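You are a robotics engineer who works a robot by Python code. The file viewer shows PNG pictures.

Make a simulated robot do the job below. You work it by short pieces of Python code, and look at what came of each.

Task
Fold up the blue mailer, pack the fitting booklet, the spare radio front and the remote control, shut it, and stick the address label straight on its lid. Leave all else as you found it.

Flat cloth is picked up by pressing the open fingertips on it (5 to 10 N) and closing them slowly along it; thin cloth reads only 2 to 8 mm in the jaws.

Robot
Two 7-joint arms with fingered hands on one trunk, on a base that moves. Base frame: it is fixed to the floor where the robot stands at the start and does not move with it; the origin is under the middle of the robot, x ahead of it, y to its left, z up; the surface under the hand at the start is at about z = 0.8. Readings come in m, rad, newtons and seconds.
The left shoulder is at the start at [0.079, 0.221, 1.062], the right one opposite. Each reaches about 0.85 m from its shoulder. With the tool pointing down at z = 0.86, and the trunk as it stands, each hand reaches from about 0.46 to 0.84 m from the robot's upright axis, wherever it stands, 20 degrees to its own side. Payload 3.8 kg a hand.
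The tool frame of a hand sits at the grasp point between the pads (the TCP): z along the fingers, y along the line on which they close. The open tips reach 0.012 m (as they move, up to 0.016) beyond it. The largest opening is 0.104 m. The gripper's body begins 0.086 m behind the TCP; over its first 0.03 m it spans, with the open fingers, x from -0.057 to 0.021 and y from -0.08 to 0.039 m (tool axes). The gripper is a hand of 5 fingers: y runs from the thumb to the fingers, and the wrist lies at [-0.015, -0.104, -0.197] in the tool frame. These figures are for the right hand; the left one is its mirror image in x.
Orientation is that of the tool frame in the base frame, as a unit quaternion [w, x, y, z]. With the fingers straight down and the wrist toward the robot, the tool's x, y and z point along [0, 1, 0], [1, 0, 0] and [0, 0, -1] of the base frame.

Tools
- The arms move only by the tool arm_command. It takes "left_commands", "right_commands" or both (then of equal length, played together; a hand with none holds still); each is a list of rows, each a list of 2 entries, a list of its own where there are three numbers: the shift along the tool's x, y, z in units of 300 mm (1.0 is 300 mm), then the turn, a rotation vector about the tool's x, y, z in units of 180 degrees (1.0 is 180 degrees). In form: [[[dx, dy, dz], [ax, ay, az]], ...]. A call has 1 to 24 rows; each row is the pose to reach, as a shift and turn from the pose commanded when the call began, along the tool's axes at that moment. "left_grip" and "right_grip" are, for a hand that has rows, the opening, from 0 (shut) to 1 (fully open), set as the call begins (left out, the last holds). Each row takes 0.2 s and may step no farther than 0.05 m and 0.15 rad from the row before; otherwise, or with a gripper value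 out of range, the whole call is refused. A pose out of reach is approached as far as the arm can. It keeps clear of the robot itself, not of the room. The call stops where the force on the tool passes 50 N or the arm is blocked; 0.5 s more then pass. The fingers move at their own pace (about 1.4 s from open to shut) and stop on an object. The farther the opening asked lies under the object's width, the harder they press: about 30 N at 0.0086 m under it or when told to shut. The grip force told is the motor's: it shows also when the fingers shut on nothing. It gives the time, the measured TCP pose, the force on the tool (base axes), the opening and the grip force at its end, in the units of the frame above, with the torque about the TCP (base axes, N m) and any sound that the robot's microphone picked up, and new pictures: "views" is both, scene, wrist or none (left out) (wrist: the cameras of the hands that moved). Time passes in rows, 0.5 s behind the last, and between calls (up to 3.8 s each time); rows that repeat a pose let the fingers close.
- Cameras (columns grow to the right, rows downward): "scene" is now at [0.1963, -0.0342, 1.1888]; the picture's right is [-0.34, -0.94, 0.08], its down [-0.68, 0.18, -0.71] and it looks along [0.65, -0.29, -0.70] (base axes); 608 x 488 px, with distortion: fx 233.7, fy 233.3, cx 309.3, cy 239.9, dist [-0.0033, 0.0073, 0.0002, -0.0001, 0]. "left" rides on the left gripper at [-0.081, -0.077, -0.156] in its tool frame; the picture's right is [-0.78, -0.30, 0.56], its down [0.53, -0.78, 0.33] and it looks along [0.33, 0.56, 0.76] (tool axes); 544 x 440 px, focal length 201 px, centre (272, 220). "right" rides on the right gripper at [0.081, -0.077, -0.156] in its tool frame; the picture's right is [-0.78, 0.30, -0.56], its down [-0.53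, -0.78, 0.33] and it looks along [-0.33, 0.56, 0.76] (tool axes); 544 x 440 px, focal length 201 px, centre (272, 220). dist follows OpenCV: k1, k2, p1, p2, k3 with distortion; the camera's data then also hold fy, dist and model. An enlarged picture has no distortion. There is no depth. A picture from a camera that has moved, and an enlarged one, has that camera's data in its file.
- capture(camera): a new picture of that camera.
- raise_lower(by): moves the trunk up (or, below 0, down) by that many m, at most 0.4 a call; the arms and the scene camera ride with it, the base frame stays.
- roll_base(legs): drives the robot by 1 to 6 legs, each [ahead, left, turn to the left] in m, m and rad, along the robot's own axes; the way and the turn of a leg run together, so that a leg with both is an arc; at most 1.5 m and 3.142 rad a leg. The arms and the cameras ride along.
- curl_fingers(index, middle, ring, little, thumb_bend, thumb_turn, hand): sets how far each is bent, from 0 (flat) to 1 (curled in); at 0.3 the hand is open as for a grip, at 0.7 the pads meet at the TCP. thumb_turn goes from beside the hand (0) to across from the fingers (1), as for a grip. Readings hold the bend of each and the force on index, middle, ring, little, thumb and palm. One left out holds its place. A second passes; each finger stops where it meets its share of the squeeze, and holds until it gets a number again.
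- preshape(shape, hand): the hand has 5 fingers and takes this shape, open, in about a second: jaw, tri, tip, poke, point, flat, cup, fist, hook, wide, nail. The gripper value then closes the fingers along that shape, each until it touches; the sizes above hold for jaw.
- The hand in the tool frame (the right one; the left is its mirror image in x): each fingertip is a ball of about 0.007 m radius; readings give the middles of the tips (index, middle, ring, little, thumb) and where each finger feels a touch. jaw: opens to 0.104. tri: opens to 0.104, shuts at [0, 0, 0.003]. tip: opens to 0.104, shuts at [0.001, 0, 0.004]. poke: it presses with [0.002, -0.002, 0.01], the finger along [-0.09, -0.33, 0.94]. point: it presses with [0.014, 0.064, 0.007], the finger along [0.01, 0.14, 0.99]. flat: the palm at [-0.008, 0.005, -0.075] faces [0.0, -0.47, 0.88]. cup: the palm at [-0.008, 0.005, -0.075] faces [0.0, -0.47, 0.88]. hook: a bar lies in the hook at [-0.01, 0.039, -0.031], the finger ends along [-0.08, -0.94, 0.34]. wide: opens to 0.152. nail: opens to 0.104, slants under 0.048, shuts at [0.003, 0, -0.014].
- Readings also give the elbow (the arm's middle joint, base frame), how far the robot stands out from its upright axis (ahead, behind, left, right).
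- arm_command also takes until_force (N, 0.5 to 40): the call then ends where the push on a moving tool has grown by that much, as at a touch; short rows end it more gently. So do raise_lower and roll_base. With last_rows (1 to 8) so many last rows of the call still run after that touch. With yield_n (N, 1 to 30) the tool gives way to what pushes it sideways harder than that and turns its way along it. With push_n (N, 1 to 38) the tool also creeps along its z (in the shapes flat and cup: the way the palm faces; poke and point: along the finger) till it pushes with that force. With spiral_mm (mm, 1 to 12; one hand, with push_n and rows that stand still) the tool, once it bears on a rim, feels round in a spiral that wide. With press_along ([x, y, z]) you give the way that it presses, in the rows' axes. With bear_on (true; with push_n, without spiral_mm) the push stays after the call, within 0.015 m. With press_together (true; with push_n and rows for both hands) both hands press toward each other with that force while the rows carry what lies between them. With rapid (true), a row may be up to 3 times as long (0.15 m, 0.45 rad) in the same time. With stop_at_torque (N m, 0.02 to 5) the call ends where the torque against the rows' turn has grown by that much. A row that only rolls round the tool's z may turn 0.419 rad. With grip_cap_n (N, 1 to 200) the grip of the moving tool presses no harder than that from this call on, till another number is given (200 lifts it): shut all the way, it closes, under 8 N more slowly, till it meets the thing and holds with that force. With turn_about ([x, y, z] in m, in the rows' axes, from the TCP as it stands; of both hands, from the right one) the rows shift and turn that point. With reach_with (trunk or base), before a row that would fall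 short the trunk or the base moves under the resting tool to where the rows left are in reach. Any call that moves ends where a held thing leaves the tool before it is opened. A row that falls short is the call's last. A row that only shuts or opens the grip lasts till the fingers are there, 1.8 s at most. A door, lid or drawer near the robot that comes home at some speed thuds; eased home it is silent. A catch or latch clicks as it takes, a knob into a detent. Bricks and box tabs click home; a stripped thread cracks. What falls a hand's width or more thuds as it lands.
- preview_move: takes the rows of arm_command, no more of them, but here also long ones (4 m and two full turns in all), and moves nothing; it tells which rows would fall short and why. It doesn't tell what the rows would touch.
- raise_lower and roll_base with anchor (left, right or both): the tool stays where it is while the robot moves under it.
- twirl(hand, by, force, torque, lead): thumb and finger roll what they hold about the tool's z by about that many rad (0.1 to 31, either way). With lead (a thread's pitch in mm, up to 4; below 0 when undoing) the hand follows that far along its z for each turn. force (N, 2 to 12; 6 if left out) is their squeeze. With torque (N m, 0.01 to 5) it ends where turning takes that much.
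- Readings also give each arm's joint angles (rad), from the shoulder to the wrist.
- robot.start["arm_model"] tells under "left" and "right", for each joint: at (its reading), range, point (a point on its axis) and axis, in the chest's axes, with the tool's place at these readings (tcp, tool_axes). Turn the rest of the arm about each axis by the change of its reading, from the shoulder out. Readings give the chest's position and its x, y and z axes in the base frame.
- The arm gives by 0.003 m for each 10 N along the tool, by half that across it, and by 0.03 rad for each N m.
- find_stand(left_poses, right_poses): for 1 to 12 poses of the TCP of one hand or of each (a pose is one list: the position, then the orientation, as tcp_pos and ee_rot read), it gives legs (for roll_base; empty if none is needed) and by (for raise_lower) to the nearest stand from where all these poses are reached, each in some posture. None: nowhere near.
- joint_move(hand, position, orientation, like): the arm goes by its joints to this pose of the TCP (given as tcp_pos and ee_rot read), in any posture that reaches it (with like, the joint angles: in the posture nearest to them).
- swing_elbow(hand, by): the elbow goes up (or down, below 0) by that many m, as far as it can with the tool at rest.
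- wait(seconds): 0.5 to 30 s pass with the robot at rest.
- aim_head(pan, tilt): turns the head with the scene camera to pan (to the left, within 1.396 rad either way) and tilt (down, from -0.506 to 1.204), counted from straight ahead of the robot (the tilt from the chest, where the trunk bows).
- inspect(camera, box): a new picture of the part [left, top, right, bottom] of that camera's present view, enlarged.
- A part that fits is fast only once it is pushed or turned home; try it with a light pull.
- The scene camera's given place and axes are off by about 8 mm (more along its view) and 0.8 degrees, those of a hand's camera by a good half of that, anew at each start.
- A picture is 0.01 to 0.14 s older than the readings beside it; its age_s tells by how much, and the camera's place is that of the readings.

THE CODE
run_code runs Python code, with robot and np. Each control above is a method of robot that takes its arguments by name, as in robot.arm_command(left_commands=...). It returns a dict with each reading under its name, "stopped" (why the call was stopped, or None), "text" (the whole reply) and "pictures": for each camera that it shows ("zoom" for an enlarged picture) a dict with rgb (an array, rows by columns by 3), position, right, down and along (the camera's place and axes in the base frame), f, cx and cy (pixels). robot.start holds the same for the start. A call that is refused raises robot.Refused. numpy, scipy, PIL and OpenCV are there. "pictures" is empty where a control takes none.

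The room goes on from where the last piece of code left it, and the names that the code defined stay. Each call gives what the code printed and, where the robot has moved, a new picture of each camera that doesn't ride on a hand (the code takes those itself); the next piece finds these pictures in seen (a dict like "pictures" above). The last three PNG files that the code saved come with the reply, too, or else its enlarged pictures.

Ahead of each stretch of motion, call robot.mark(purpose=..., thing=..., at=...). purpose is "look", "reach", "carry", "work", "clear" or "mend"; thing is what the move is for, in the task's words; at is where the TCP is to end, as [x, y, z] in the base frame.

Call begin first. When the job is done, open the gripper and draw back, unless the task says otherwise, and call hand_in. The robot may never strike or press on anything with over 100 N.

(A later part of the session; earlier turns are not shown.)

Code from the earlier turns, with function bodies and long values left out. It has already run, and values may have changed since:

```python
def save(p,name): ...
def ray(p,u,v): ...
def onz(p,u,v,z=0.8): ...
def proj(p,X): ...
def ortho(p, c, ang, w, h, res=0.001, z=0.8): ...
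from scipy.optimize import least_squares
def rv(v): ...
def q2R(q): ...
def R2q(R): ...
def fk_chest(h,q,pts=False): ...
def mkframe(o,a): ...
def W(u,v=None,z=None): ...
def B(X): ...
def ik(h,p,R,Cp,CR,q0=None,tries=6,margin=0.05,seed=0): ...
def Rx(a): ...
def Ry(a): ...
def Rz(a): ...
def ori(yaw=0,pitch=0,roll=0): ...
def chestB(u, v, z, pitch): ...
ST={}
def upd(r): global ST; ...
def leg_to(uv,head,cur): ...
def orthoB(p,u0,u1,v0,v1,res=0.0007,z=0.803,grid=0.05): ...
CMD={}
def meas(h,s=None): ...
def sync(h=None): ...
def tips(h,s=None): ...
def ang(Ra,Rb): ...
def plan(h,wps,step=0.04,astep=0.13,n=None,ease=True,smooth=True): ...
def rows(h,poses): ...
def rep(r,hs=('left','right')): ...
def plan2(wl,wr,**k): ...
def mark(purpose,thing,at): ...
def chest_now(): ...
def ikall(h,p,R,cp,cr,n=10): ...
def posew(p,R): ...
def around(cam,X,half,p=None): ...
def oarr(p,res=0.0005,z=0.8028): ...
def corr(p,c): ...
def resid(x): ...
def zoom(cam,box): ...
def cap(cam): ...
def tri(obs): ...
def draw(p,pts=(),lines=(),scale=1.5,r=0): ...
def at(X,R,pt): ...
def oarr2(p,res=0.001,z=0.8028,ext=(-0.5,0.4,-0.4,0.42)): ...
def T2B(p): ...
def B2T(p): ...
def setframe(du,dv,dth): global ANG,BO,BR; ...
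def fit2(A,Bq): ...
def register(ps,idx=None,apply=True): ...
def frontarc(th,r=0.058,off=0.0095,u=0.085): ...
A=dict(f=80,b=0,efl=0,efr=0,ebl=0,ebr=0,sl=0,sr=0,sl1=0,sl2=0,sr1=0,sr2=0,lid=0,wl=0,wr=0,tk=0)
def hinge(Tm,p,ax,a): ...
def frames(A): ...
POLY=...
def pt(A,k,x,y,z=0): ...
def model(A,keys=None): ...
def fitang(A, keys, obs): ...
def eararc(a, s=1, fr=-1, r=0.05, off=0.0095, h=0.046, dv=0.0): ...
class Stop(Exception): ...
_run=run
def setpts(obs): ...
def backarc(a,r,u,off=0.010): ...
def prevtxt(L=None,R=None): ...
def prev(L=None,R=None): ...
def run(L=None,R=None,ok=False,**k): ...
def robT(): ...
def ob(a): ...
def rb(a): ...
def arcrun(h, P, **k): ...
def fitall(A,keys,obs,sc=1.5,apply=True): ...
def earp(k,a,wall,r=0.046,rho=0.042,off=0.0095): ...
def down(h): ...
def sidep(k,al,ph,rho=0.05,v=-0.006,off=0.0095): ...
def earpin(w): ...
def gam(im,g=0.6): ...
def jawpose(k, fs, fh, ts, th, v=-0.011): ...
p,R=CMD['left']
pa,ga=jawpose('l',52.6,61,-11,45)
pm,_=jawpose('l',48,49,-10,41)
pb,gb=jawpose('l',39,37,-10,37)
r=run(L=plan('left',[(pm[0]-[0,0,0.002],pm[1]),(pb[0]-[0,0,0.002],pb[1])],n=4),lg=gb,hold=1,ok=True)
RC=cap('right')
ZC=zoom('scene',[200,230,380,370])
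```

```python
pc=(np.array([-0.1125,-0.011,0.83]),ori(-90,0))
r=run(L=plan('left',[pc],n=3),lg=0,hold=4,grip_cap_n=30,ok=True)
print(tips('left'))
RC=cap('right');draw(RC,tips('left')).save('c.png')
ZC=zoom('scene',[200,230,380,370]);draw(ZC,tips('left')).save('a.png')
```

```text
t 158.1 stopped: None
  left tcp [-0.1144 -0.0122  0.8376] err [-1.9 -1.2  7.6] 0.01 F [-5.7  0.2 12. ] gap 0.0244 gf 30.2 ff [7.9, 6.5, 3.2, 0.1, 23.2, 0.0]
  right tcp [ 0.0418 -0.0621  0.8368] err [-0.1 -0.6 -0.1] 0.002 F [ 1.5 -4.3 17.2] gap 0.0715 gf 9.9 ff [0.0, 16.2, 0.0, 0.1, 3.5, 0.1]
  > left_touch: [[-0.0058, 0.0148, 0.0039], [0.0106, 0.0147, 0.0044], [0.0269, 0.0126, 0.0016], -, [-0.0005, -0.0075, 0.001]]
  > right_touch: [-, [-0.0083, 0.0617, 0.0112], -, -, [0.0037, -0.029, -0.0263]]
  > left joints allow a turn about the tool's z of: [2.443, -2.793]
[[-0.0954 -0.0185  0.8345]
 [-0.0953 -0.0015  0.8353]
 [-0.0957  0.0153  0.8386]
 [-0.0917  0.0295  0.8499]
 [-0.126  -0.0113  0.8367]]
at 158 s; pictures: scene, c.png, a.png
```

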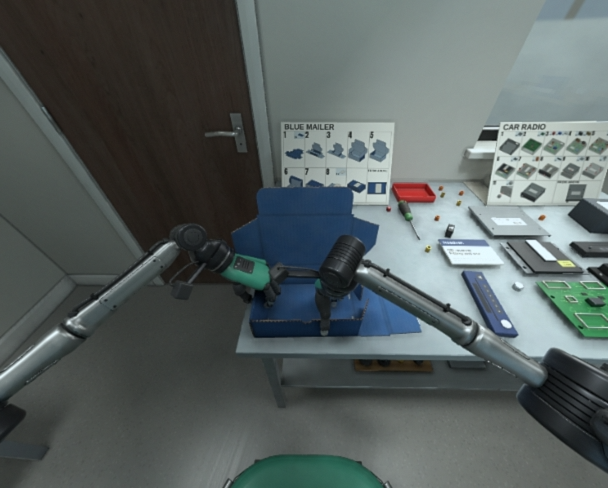

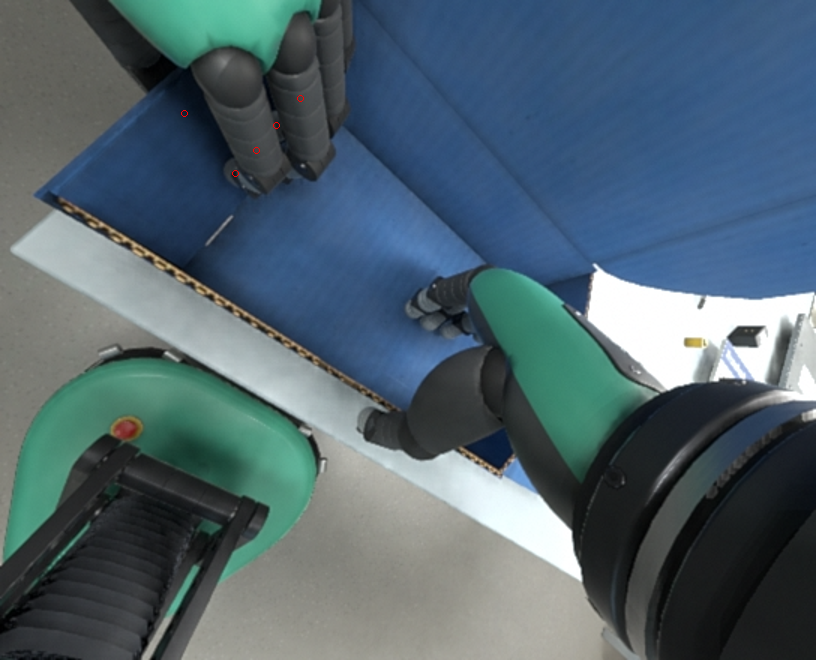

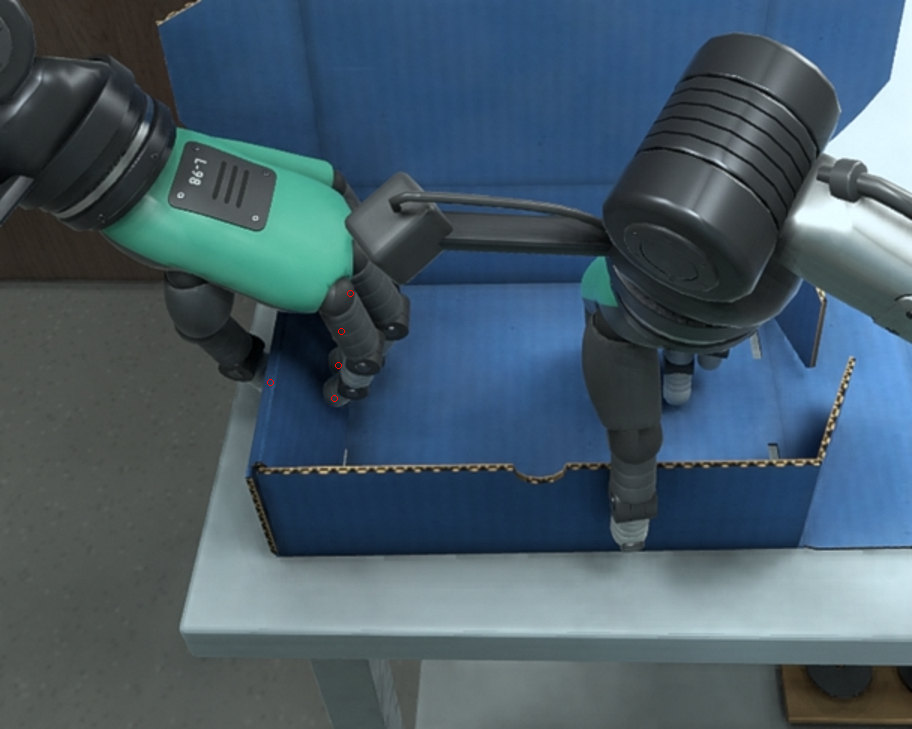

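```python
A['sl1']=85;A['sl2']=81;A['b']=80;A['ebl']=90
Z=zoom('right',[100,115,190,190]);gam(draw(Z,lines=model(A,['sl2','base']),scale=1.5),0.55).save('a.png')
Z=zoom('right',[10,95,90,160]);gam(draw(Z,lines=model(A,['sl1','sl']),scale=1.5),0.55).save('b.png')
LC=cap('left');gam(draw(LC,lines=model(A,['sl1','b','f','ebl'])),0.7).save('c.png')
```

```text
at 158 s; pictures: a.png, b.png, c.png
```

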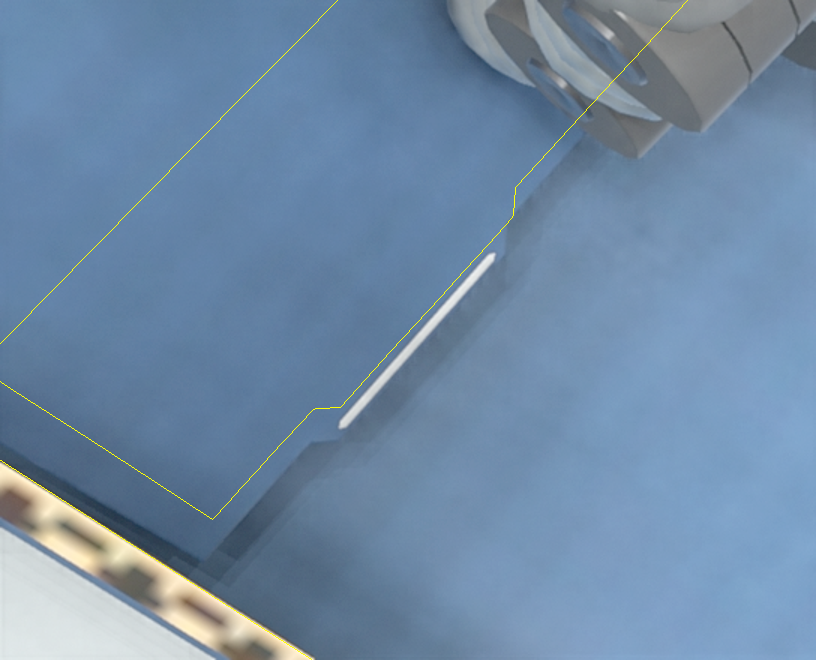

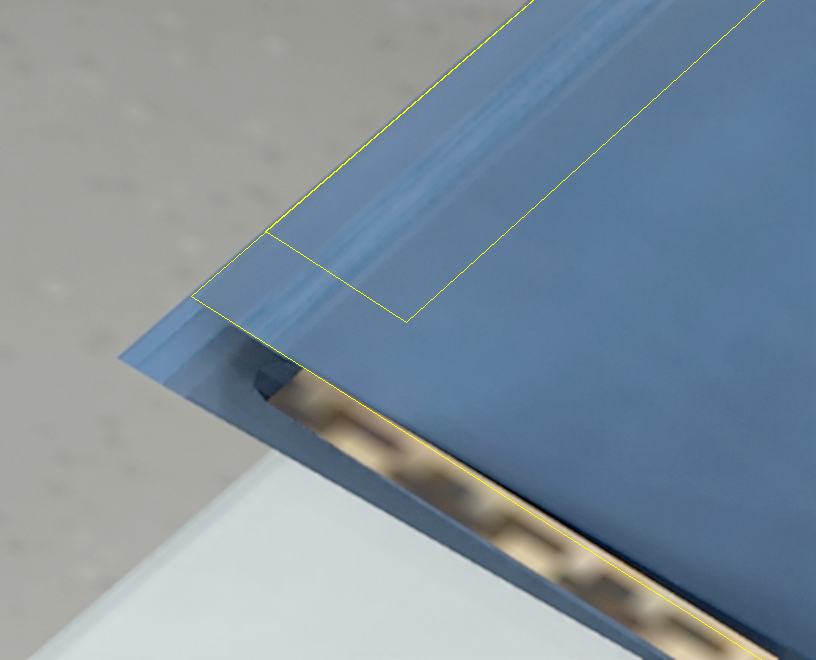

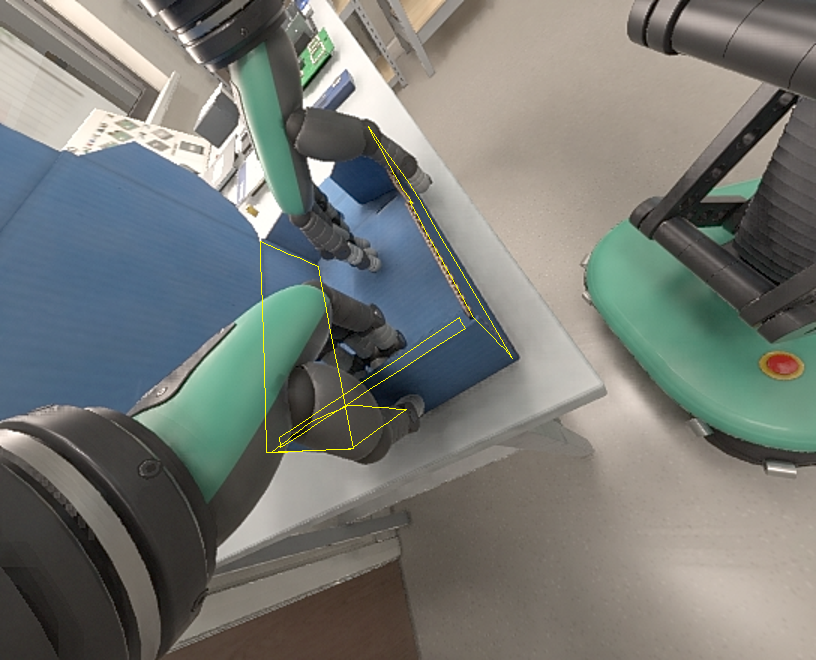

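```python
r=run(L=plan('left',[(np.array([-0.1155,-0.011,0.8365]),ori(-90,9))],n=4),hold=2,ok=True)
print(tips('left'))
Z=zoom('right',[70,100,190,190]);gam(draw(Z,lines=model(A,['sl2','base']),scale=1.5),0.55).save('a.png')
```

```text
t 159.4 stopped: None
  left tcp [-0.1163 -0.0122  0.8394] err [-0.8 -1.2  2.9] 0.012 F [-0.9  3.2 -0.4] gap 0.0222 gf 30.2 ff [8.5, 6.9, 3.4, 0.1, 22.4, 0.0]
  right tcp [ 0.0419 -0.0618  0.8368] err [-0.  -0.2 -0.1] 0.002 F [ 1.1 -7.5 18.7] gap 0.0715 gf 10.7 ff [0.0, 16.9, 0.0, 0.1, 4.4, 0.0]
  > left_touch: [[-0.0053, 0.0149, 0.0028], [0.0114, 0.0161, 0.0042], [0.027, 0.0138, 0.0005], -, [-0.0008, -0.0039, 0.001]]
  > right_touch: [-, [-0.0083, 0.0615, 0.0112], -, -, [0.0036, -0.0277, -0.0275]]
  > left joints allow a turn about the tool's z of: [2.269, -2.793]
[[-0.0968 -0.0173  0.8386]
 [-0.0966 -0.0017  0.8385]
 [-0.0969  0.0149  0.8416]
 [-0.0957  0.0294  0.8551]
 [-0.125  -0.0123  0.8379]]
at 159 s; pictures: scene, a.png
```

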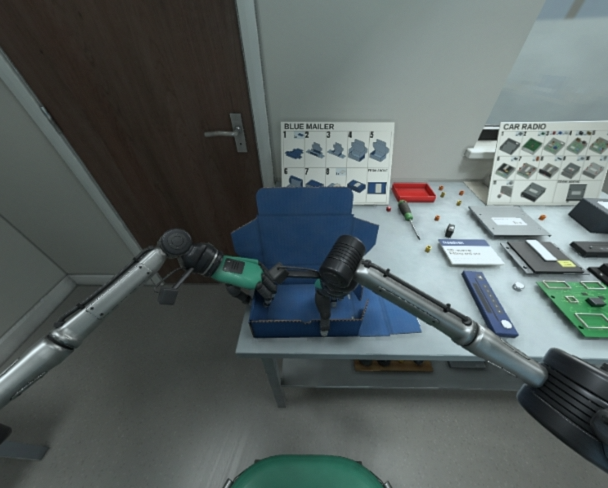

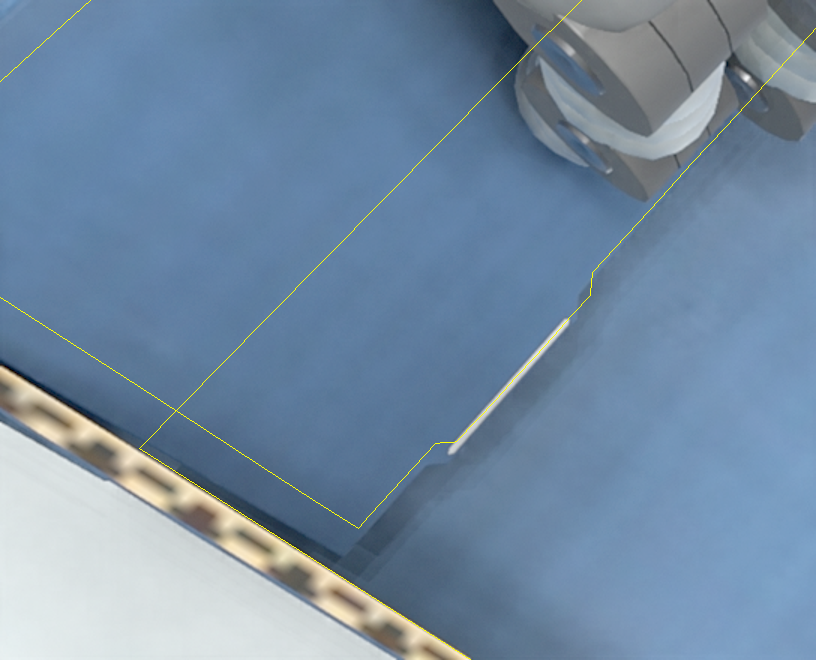

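```python
ZS=around('scene',(-0.1,-0.04,0.83),32);gam(draw(ZS,scale=1.5),0.55).save('a.png')
ZL_=around('left',(-0.115,-0.07,0.87),35);gam(draw(ZL_,lines=model(A,['sl1','sl']),scale=1.5),0.55).save('b.png')
ZS2=around('scene',(-0.12,-0.075,0.86),22);gam(draw(ZS2,scale=1.5),0.55).save('c.png')
```

```text
at 159 s; pictures: a.png, b.png, c.png
```

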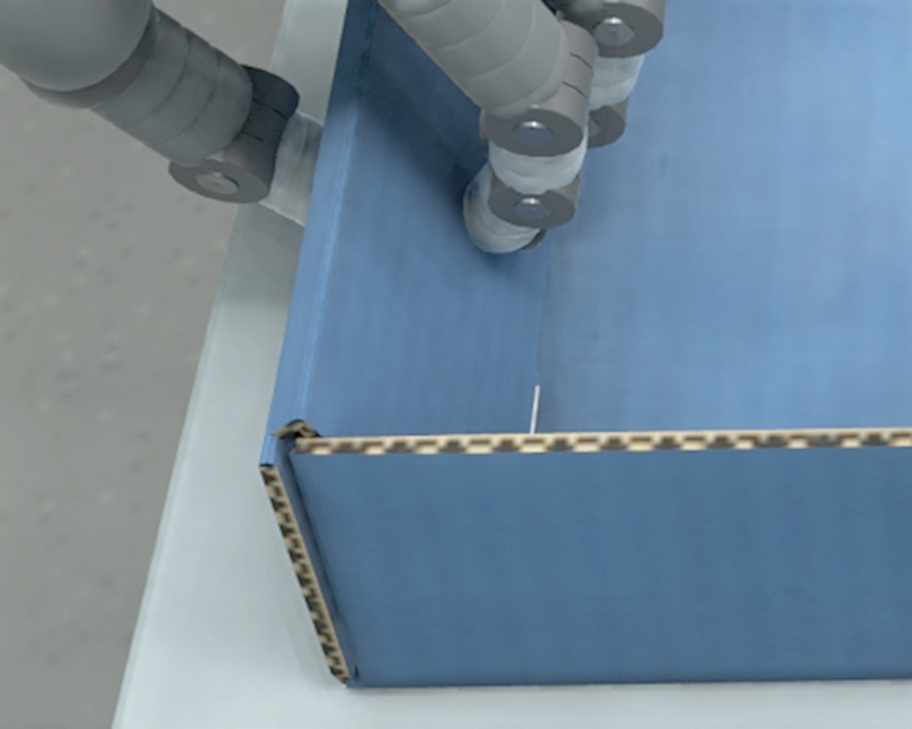

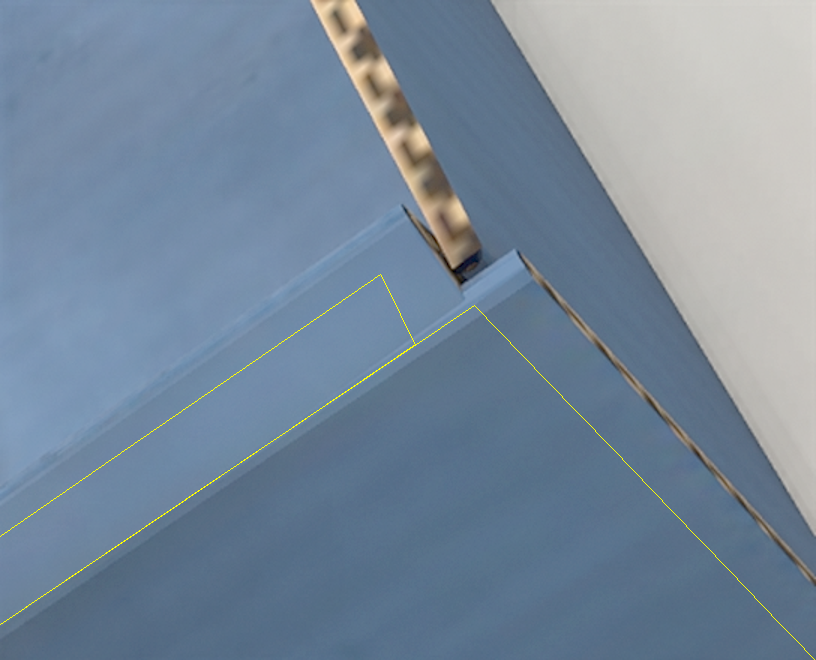

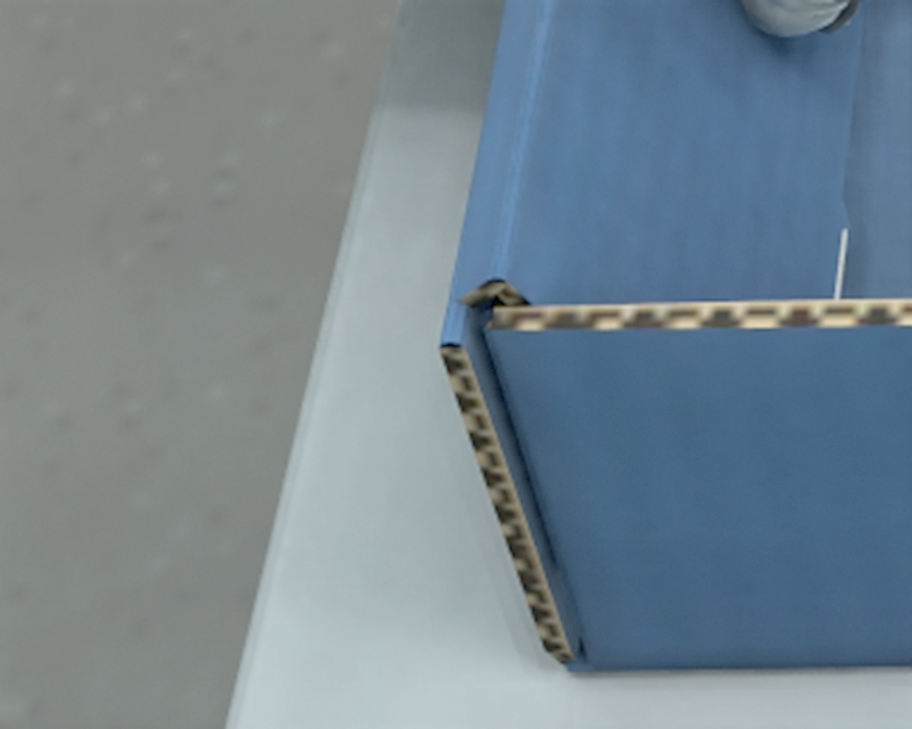

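```python
print('tab',tri([(ZS,537/1.5,386/1.5),(Z,568/1.5,320/1.5)]))
print('outer top corner',tri([(ZS2,442/1.5,346/1.5),(ZL_,534/1.5,276/1.5)]))
print('strip top corner',tri([(ZS2,499/1.5,279/1.5),(ZL_,404/1.5,205/1.5)]))
print('strip root',tri([(ZS2,460/1.5,299/1.5),(ZL_,463/1.5,296/1.5)]))
print('base corner',B(onz(ZS2,572/1.5,672/1.5,0.8)))
RC=cap('right');ZC=zoom('scene',[170,160,440,370])
draw(ZC,lines=model(A,['b','lid','f','sr','sr2'])).save('a.png');draw(RC,lines=model(A,['b','lid','f','base'])).save('b.png')
```

```text
tab (array([-0.0916, -0.0323,  0.8119]), [0.4, 0.4])
outer top corner (array([-0.119 , -0.079 ,  0.8729]), [0.3, 0.3])
strip top corner (array([-0.1131, -0.075 ,  0.8786]), [0.2, 0.2])
strip root (array([-0.1179, -0.0746,  0.8738]), [0.4, 0.4])
base corner [-0.1177 -0.0779  0.8   ]
at 159 s; pictures: a.png, b.png
```

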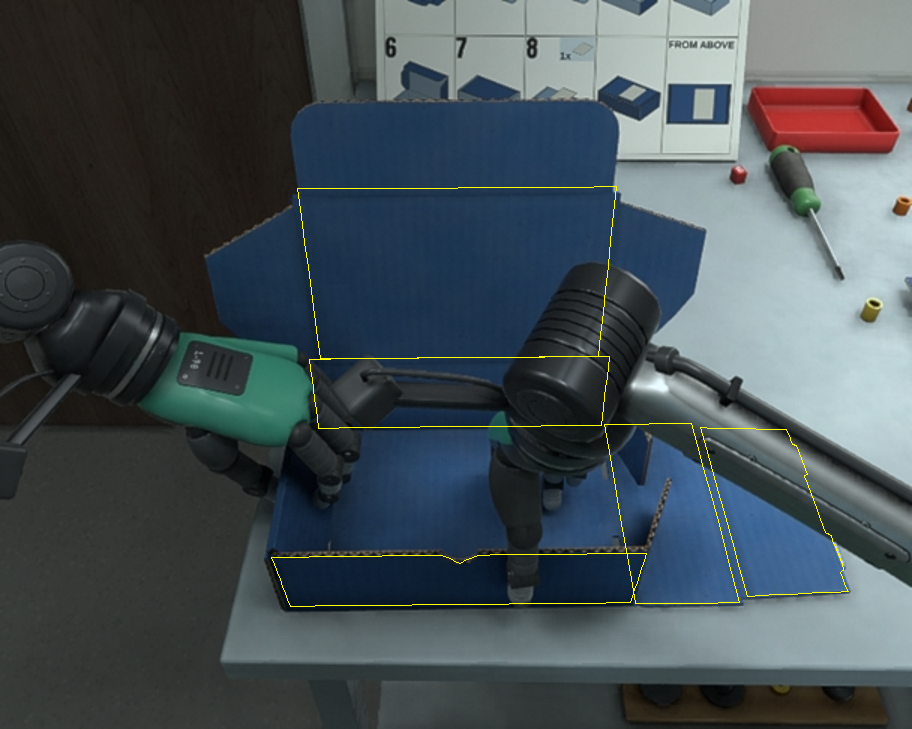

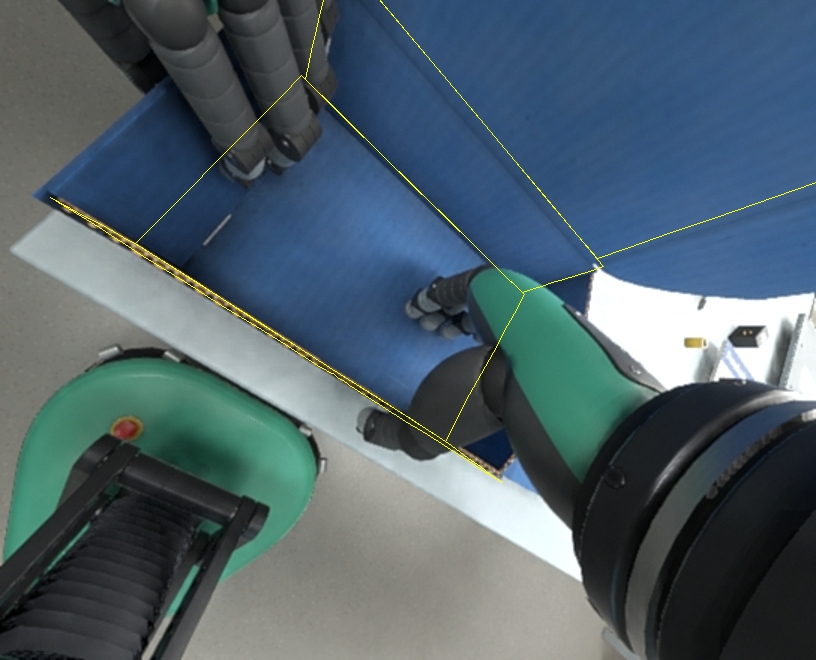

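```python
setframe(0,-0.002,0)
LSQ=CMD['left']
sync('right');p,R=CMD['right']
mark('mend','blue mailer: hold front and back wall upright',(0.10,-0.045,0.85))
r=run(R=[(p+[0,0,0.008],R),(p+[0,0,0.012],R),(p+[0,-0.004,0.03],R),(p+[0,-0.008,0.06],R),(p+[0.005,-0.008,0.08],R)],rg=1.0,ok=True)
sync('right')
Rf=ori(-20,0)
r=run(R=plan('right',[((0.094,-0.062,0.895),Rf)]))
r=upd(robot.curl_fingers(index=0,middle=0,ring=0,little=0,thumb_bend=0.42,hand='right'));print(r['right_fingertips'],r['right_bend'],tips('right'))
A['ebr']=72;A['b']=81;A['f']=81
RC=cap('right');ZC=zoom('scene',[170,160,440,370])
draw(ZC,tips('right'),model(A)).save('a.png');draw(RC,tips('right'),model(A)).save('b.png')
```

```text
box in table frame [-0.1348 -0.0765] 1.1840440307790017
t 160.9 stopped: None
  left tcp [-0.1175 -0.0092  0.8389] err [-2.  -0.2  2.4] 0.006 F [-0.5 -0.6  2.4] gap 0.0203 gf 30.5 ff [12.2, 8.1, 1.4, 0.0, 24.1, 0.0]
  right tcp [ 0.0463 -0.0632  0.9095] err [-0.6  4.6 -7.3] 0.032 F [ 0.4 -0.2 -0.4] gap 0.0956 gf 0.0 ff [0.0, 0.1, 0.1, 0.0, 0.1, 0.0]
  > left_touch: [[-0.0059, 0.0149, 0.0026], [0.01, 0.012, 0.0038], [0.0262, 0.0081, -0.0012], -, [-0.0017, -0.0034, 0.0011]]
  > right joints allow a turn about the tool's z of: [2.443, -3.491]
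t 162.7 stopped: None
  left tcp [-0.1178 -0.0093  0.839 ] err [-2.3 -0.3  2.5] 0.005 F [-0.6 -0.7  2.7] gap 0.0192 gf 30.5 ff [13.0, 8.6, 1.9, 0.0, 25.7, 0.0]
  right tcp [ 0.0928 -0.063   0.8939] err [-1.2 -1.  -1.1] 0.007 F [0.3 0.7 0.8] gap 0.0943 gf 0.0 ff [0.0, 0.0, 0.1, 0.0, 0.0, 0.0]
  > left_touch: [[-0.0057, 0.0146, 0.0029], [0.0097, 0.0116, 0.0042], [0.0261, 0.0077, -0.0013], -, [-0.0007, -0.0031, 0.0024]]
  > right joints allow a turn about the tool's z of: [0.175, -4.712]
[[0.011, 0.09, -0.0171], [-0.0111, 0.1006, -0.0153], [-0.0319, 0.0973, -0.0237], [-0.051, 0.0691, -0.0278], [0.0022, -0.0462, 0.0026]] [0.06, 0.04, 0.0, 0.12, 0.33, 1.0] [[ 0.1125  0.0255  0.9114]
 [ 0.1369  0.0281  0.9096]
 [ 0.1554  0.0179  0.918 ]
 [ 0.1639 -0.0151  0.922 ]
 [ 0.0752 -0.1057  0.8908]]
at 164 s; pictures: scene, a.png, b.png
```

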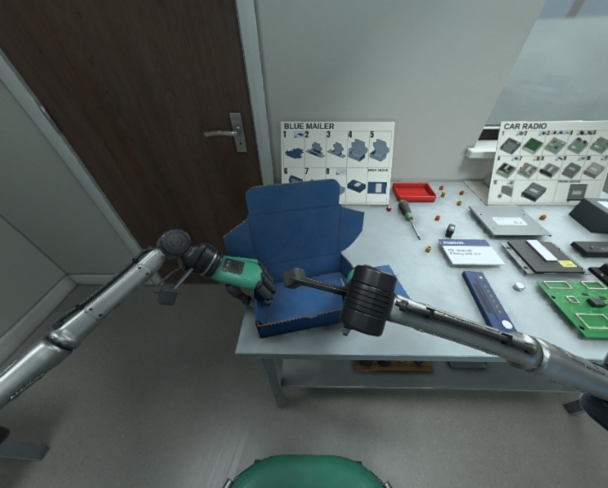

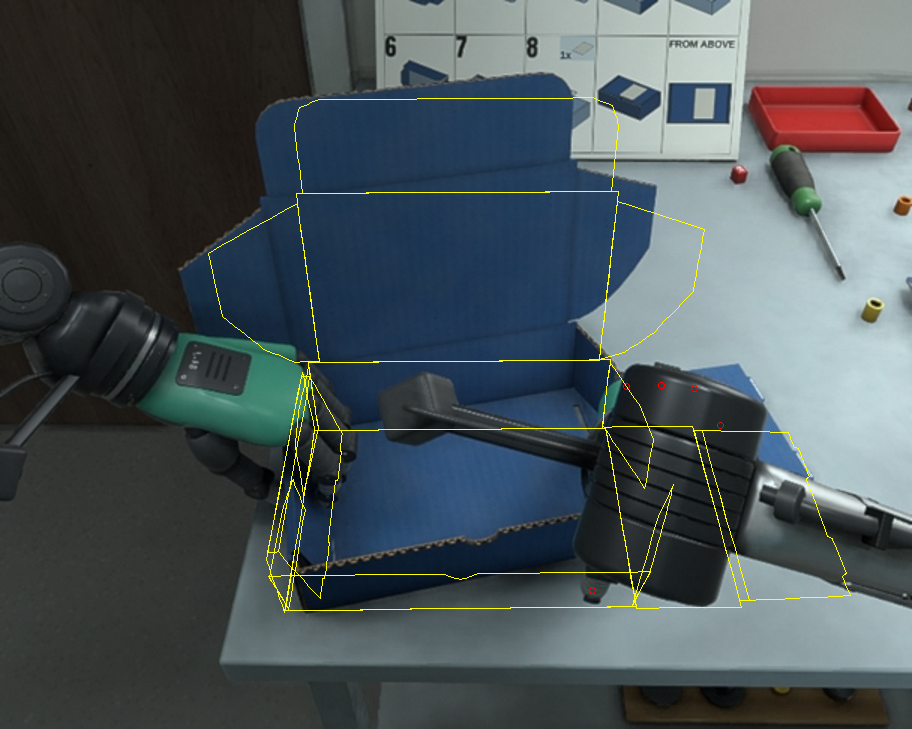

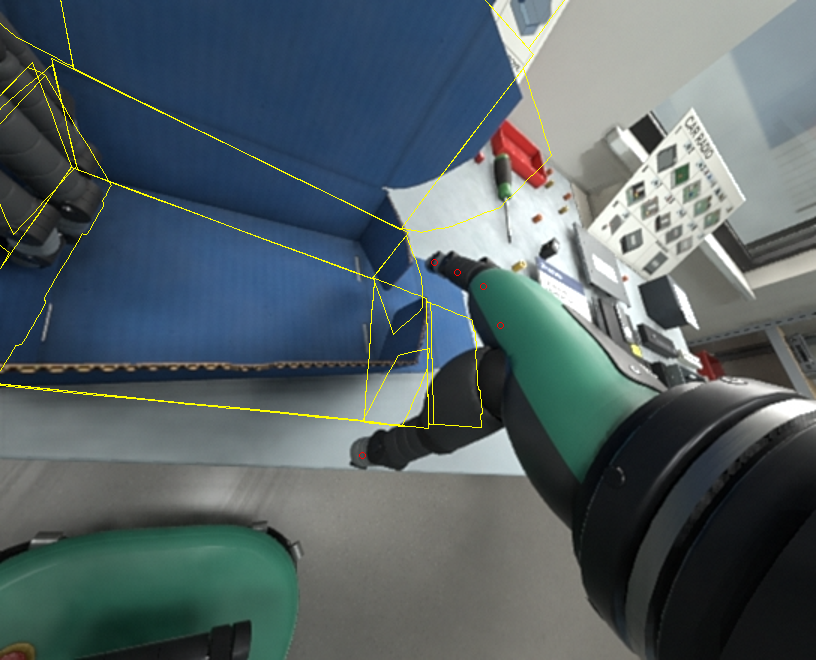

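```python
ps=cap('scene'); pl=cap('left'); pr=cap('right')
import inspect as _i
print(A)
```

```text
{'f': 81, 'b': 81, 'efl': np.float64(92.1876679324444), 'efr': 66, 'ebl': 90, 'ebr': 72, 'sl': 90, 'sr': 0, 'sl1': 85, 'sl2': 81, 'sr1': 0, 'sr2': 0, 'lid': 0, 'wl': np.float64(24.901037624125934), 'wr': 0, 'tk': 0}
at 164 s; pictures: none, as the robot has not moved
```

```python
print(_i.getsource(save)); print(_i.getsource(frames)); print(POLY); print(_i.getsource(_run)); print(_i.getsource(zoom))
zs=around('scene',(0,0,0.84),120,ps)
save(draw(zs,scale=1.5),draw(pl,scale=1.5),draw(pr,scale=1.5))
```

```text
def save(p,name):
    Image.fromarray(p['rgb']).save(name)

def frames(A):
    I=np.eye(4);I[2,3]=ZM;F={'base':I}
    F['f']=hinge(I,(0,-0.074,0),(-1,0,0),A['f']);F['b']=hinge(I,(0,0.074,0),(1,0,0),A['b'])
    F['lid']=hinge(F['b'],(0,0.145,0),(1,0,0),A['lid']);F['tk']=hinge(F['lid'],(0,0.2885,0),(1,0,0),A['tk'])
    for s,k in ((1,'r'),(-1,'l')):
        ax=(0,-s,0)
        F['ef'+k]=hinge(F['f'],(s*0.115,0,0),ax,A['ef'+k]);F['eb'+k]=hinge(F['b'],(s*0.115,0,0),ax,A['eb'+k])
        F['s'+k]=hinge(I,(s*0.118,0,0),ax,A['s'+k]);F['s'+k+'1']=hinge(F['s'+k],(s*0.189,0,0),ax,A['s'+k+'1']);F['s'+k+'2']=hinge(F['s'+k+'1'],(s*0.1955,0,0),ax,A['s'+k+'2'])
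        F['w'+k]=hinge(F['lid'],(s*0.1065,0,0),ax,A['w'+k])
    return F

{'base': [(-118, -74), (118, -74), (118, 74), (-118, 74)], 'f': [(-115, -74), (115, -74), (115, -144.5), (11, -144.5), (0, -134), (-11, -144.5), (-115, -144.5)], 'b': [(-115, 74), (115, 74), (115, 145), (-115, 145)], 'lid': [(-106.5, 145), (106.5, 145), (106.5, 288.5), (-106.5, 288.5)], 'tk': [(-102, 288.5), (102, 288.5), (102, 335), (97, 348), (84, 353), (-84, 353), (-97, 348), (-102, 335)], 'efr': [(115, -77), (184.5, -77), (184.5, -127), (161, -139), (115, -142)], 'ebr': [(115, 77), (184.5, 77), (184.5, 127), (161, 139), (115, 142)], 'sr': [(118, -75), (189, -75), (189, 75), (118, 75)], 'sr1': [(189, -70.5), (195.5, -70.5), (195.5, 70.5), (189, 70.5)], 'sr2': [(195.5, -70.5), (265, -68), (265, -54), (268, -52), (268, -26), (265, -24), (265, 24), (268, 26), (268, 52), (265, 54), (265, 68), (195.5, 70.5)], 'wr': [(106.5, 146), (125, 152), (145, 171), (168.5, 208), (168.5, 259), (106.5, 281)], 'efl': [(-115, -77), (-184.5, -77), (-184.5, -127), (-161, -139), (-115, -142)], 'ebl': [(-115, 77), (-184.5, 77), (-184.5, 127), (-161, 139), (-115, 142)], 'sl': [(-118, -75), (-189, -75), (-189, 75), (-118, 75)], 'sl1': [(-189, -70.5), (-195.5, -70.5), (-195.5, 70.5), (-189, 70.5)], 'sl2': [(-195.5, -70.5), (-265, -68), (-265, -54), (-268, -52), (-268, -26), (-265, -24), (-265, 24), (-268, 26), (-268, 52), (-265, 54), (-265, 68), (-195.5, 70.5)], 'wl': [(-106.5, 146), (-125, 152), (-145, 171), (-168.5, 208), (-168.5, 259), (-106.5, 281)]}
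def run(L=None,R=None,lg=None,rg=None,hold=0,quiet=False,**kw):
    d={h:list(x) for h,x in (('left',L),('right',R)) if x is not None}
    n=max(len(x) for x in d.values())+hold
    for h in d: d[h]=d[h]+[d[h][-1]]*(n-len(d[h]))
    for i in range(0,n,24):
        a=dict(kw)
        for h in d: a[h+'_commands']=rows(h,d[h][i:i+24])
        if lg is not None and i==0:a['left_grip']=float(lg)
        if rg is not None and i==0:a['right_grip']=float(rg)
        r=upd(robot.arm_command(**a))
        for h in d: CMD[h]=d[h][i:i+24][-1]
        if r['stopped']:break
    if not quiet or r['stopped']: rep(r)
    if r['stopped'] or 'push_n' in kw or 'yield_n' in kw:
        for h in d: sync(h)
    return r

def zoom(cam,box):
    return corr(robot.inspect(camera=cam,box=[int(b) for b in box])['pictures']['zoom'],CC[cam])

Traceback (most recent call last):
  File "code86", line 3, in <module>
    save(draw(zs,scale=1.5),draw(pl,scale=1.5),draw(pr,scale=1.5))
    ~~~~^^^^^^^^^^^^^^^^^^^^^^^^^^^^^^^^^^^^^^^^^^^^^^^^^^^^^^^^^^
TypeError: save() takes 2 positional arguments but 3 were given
at 164 s; pictures: 388_zoom.png
```

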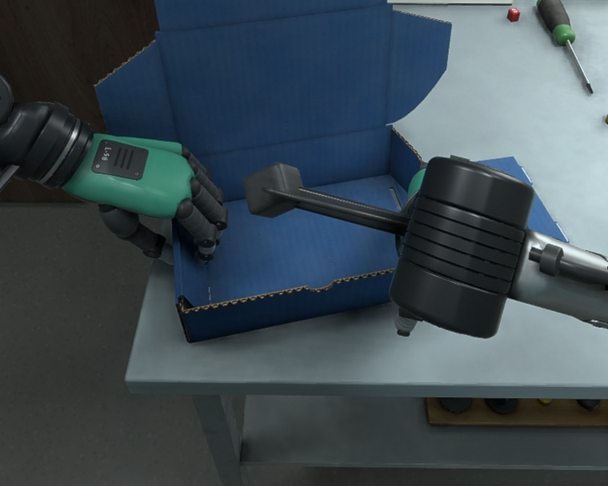

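```python
draw(zs,lines=model(A),scale=1.5).save('a.png');draw(pl,scale=1.5).save('b.png');draw(pr,scale=1.5).save('c.png')
r=upd(robot.wait(seconds=0.5)) if False else None
print(meas('left'),meas('right'),CMD)
print({k:ST[k] for k in ST if 'force' in k or 'torque' in k})
```

```text
(array([-0.1177, -0.0094,  0.839 ]), array([[ 0.0005,  0.9869,  0.1612],
       [ 1.    , -0.0008,  0.0017],
       [ 0.0018,  0.1612, -0.9869]])) (array([ 0.0928, -0.0629,  0.8937]), array([[-0.9422,  0.335 ,  0.0029],
       [ 0.3351,  0.9422,  0.0056],
       [-0.0008,  0.0063, -1.    ]])) {'left': (array([-0.1155, -0.009 ,  0.8365]), array([[-0.    ,  0.9877,  0.1564],
       [ 1.    ,  0.    ,  0.    ],
       [-0.    ,  0.1564, -0.9877]])), 'right': (array([ 0.094, -0.062,  0.895]), array([[-0.9397,  0.342 ,  0.    ],
       [ 0.342 ,  0.9397, -0.    ],
       [-0.    ,  0.    , -1.    ]]))}
{'left_ft_force': [-0.7, 0.5, 3.1], 'left_mean force': [-0.55, 0.48, 2.65], 'left_torque': [0.12, -0.03, 0.1], 'left_gripper_force': 29.4, 'left_finger forces': [12.9, 9.3, 1.8, 0.1, 26.1, 0.0], 'right_ft_force': [-0.2, 0.4, 0.1], 'right_mean force': [-0.03, -0.24, 0.0], 'right_torque': [0.0, 0.04, 0.01], 'right_gripper_force': 0.0, 'right_finger forces': [0.0, 0.1, 0.1, 0.1, 0.0, 0.0]}
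at 164 s; pictures: a.png, b.png, c.png
```

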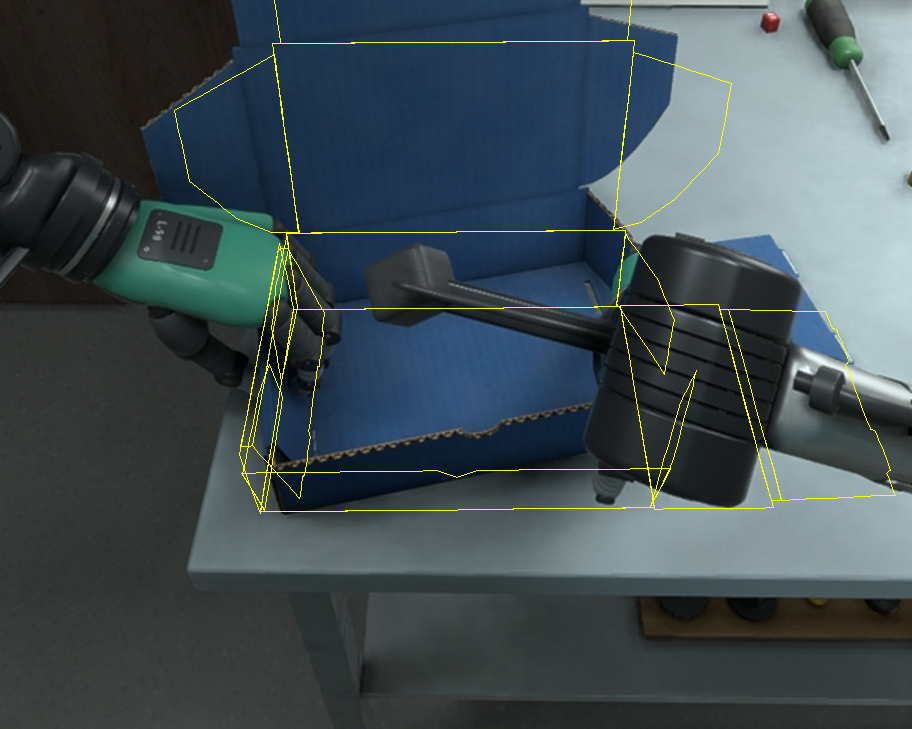

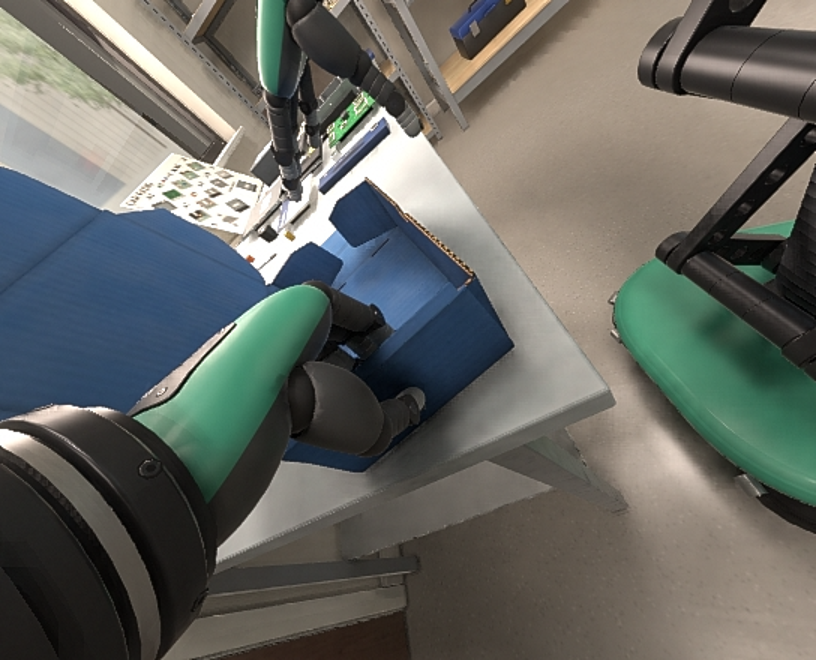

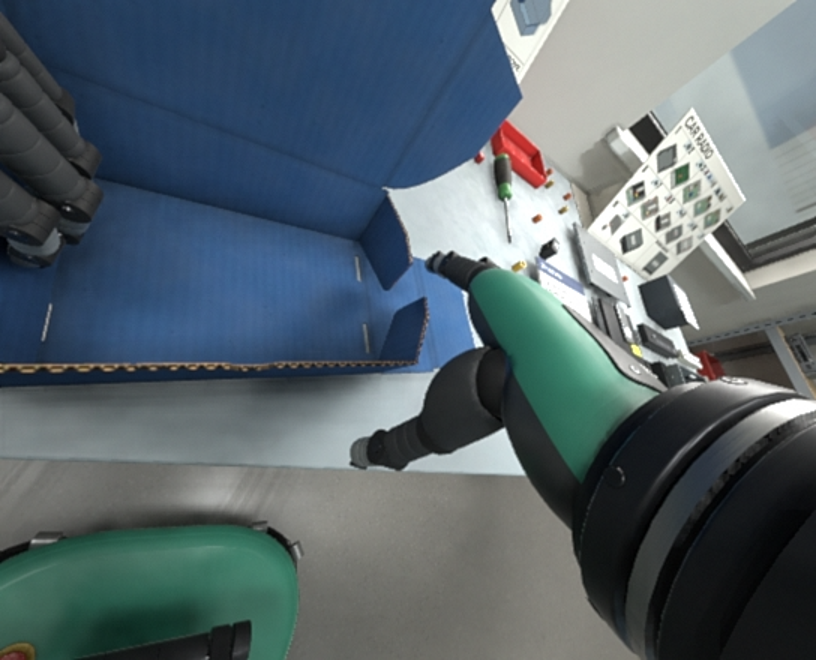

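```python
zl=zoom('left',[170,100,380,330]); zr=zoom('right',[200,100,350,270])
draw(zs,scale=1.5).save('a.png');gam(draw(zl,scale=1.5)).save('b.png') if False else draw(zl,scale=1.5).save('b.png');draw(zr,scale=1.5).save('c.png')
print(zl['rgb'].shape,zr['rgb'].shape)
```

```text
(440, 544, 3) (440, 544, 3)
at 164 s; pictures: a.png, b.png, c.png
```

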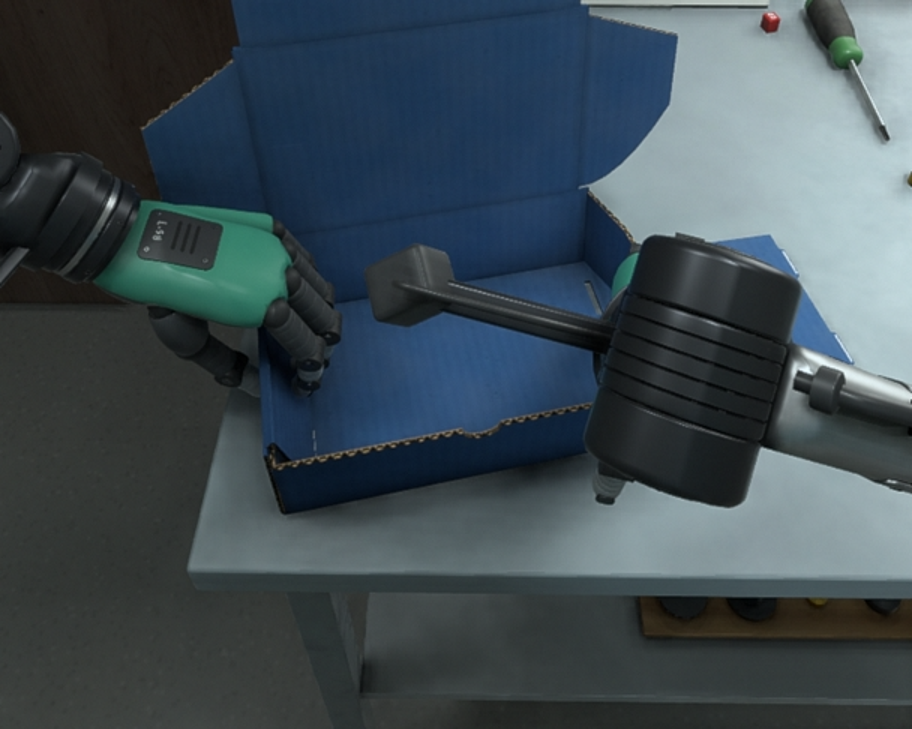

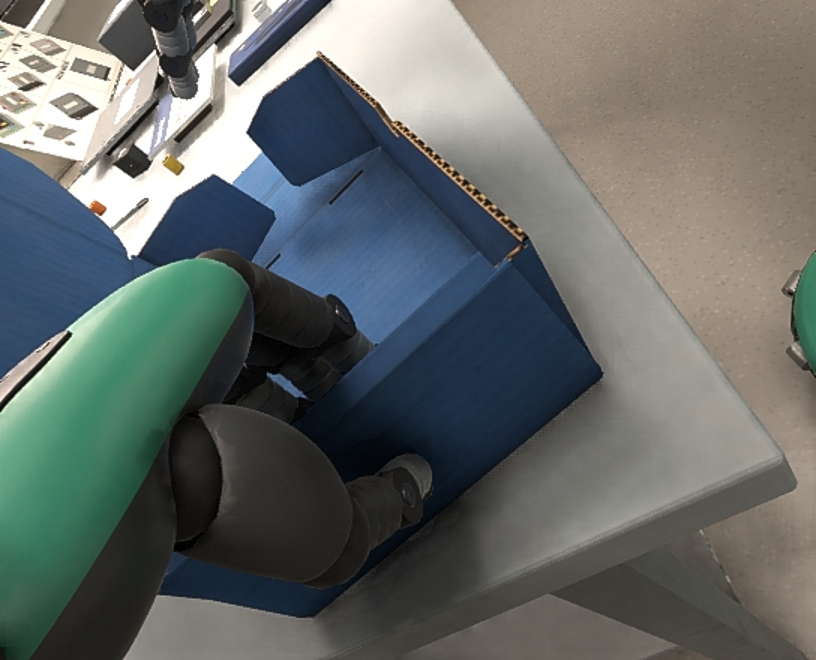

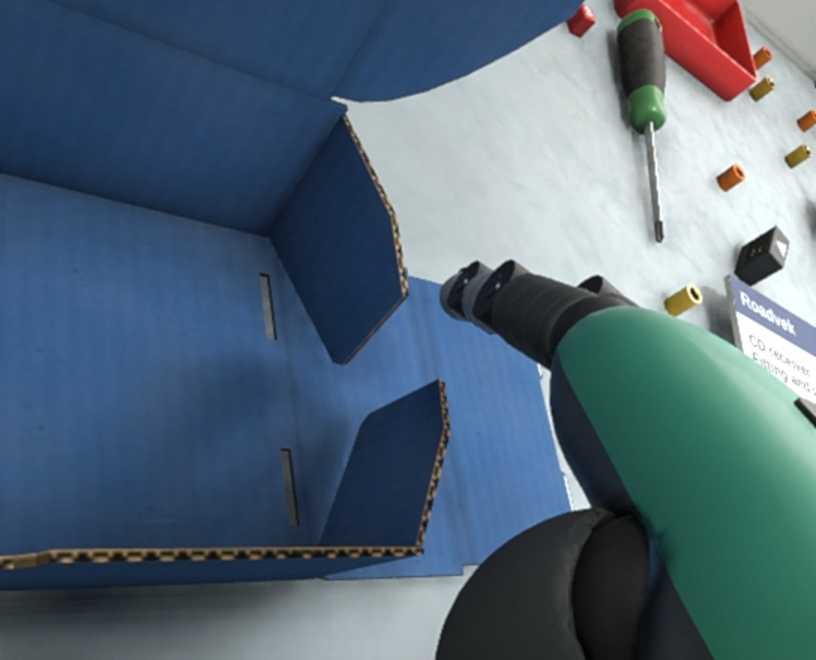

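```python
def fit6(A,keys,obs,sc=1.5):
    def T(x): return Rz(x[2])@Rx(x[4])@Ry(x[5]), np.array([x[0],x[1],x[3]])/1000
    def f(x):
        a=dict(A);a.update(zip(keys,x[6:]));M,t=T(x);out=[]
        for p,u,v,k,X,Y in obs:
            Q=W(M@(pt(a,k,X/1000,Y/1000)-[0,0,0.8])+[0,0,0.8]+t)
            out+=list((proj(p,Q)[0]-[(u+.5)/sc-.5,(v+.5)/sc-.5])/p['f']*abs((Q-p['position'])@p['along'])*1000)
        return np.r_[out,x[:6]*0.002]
    s=least_squares(f,[0]*6+[A[k] for k in keys],loss='soft_l1');print('u v yaw z rx ry',np.round(s.x[:6],1),{k:round(float(v),1) for k,v in zip(keys,s.x[6:])},'res mm',np.round(s.fun[:-6],1))
    a=dict(A);a.update(zip(keys,s.x[6:]));M,t=T(s.x)
    return s.x,a,[ (np.array(l)-[0,0,0.8])@M.T+[0,0,0.8]+t for l in model(a)]
obs=[(zs,285,514,'base',-118,-75),(zs,275,467,'f',-115,-144.5),(zs,480,435,'f',0,-134),(zs,584,262,'base',114,73),(zs,589,191,'ebr',115,142),(zs,770,236,'sr2',265,68),(zs,678,35,'wr',168.5,259),(zs,590,13,'wr',106.5,281),
(zl,603,375,'base',-118,-75),(zl,314,617,'base',-118,75),(zl,320,54,'f',115,-144.5),(zl,393,131,'f',0,-134),(zl,526,238,'f',-115,-144.5),(zl,249,131,'efr',184.5,-127),(zl,298,185,'efr',184.5,-77),(zl,274,214,'ebr',184.5,77),(zl,214,176,'ebr',184.5,127),
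(zr,270,237,'base',114,73),(zr,345,117,'ebr',115,142),(zr,406,294,'ebr',184.5,127),(zr,343,363,'ebr',184.5,77),(zr,441,381,'efr',184.5,-127),(zr,420,551,'f',115,-144.5),(zr,463,573,'sr',189,-75)]
x,a,ln=fit6(A,['f','b','efr','ebr','sr','lid'],obs)
draw(zs,lines=ln).save('a.png');draw(zl,lines=ln).save('b.png');draw(zr,lines=ln).save('c.png')
```

```text
u v yaw z rx ry [-2.1 20.4 11.5  1.4  0.2  0.6] {'f': 83.0, 'b': 82.2, 'efr': 63.9, 'ebr': 73.8, 'sr': 0.4, 'lid': -1.1} res mm [-0.1  0.2 -0.4  0.4  1.7 -0.  -0.8  0.6  0.1 -0.1  0.4  0.1 -0.3  0.1 -1.3  1.3 -0.2 -0.3 -3.   0.4 -0.3 -0.4  2.4  1.1 -0.8  0.3 -0.4  0.4 -0.3
  2.3  3.3  0.7 -0.2 -0.8 -1.2 -0.2  1.3 -2.3  1.8 -0.7 -0.3  2.1  2.7  0.4  2.   0.1  0.2  0.8]
at 164 s; pictures: a.png, b.png, c.png
```

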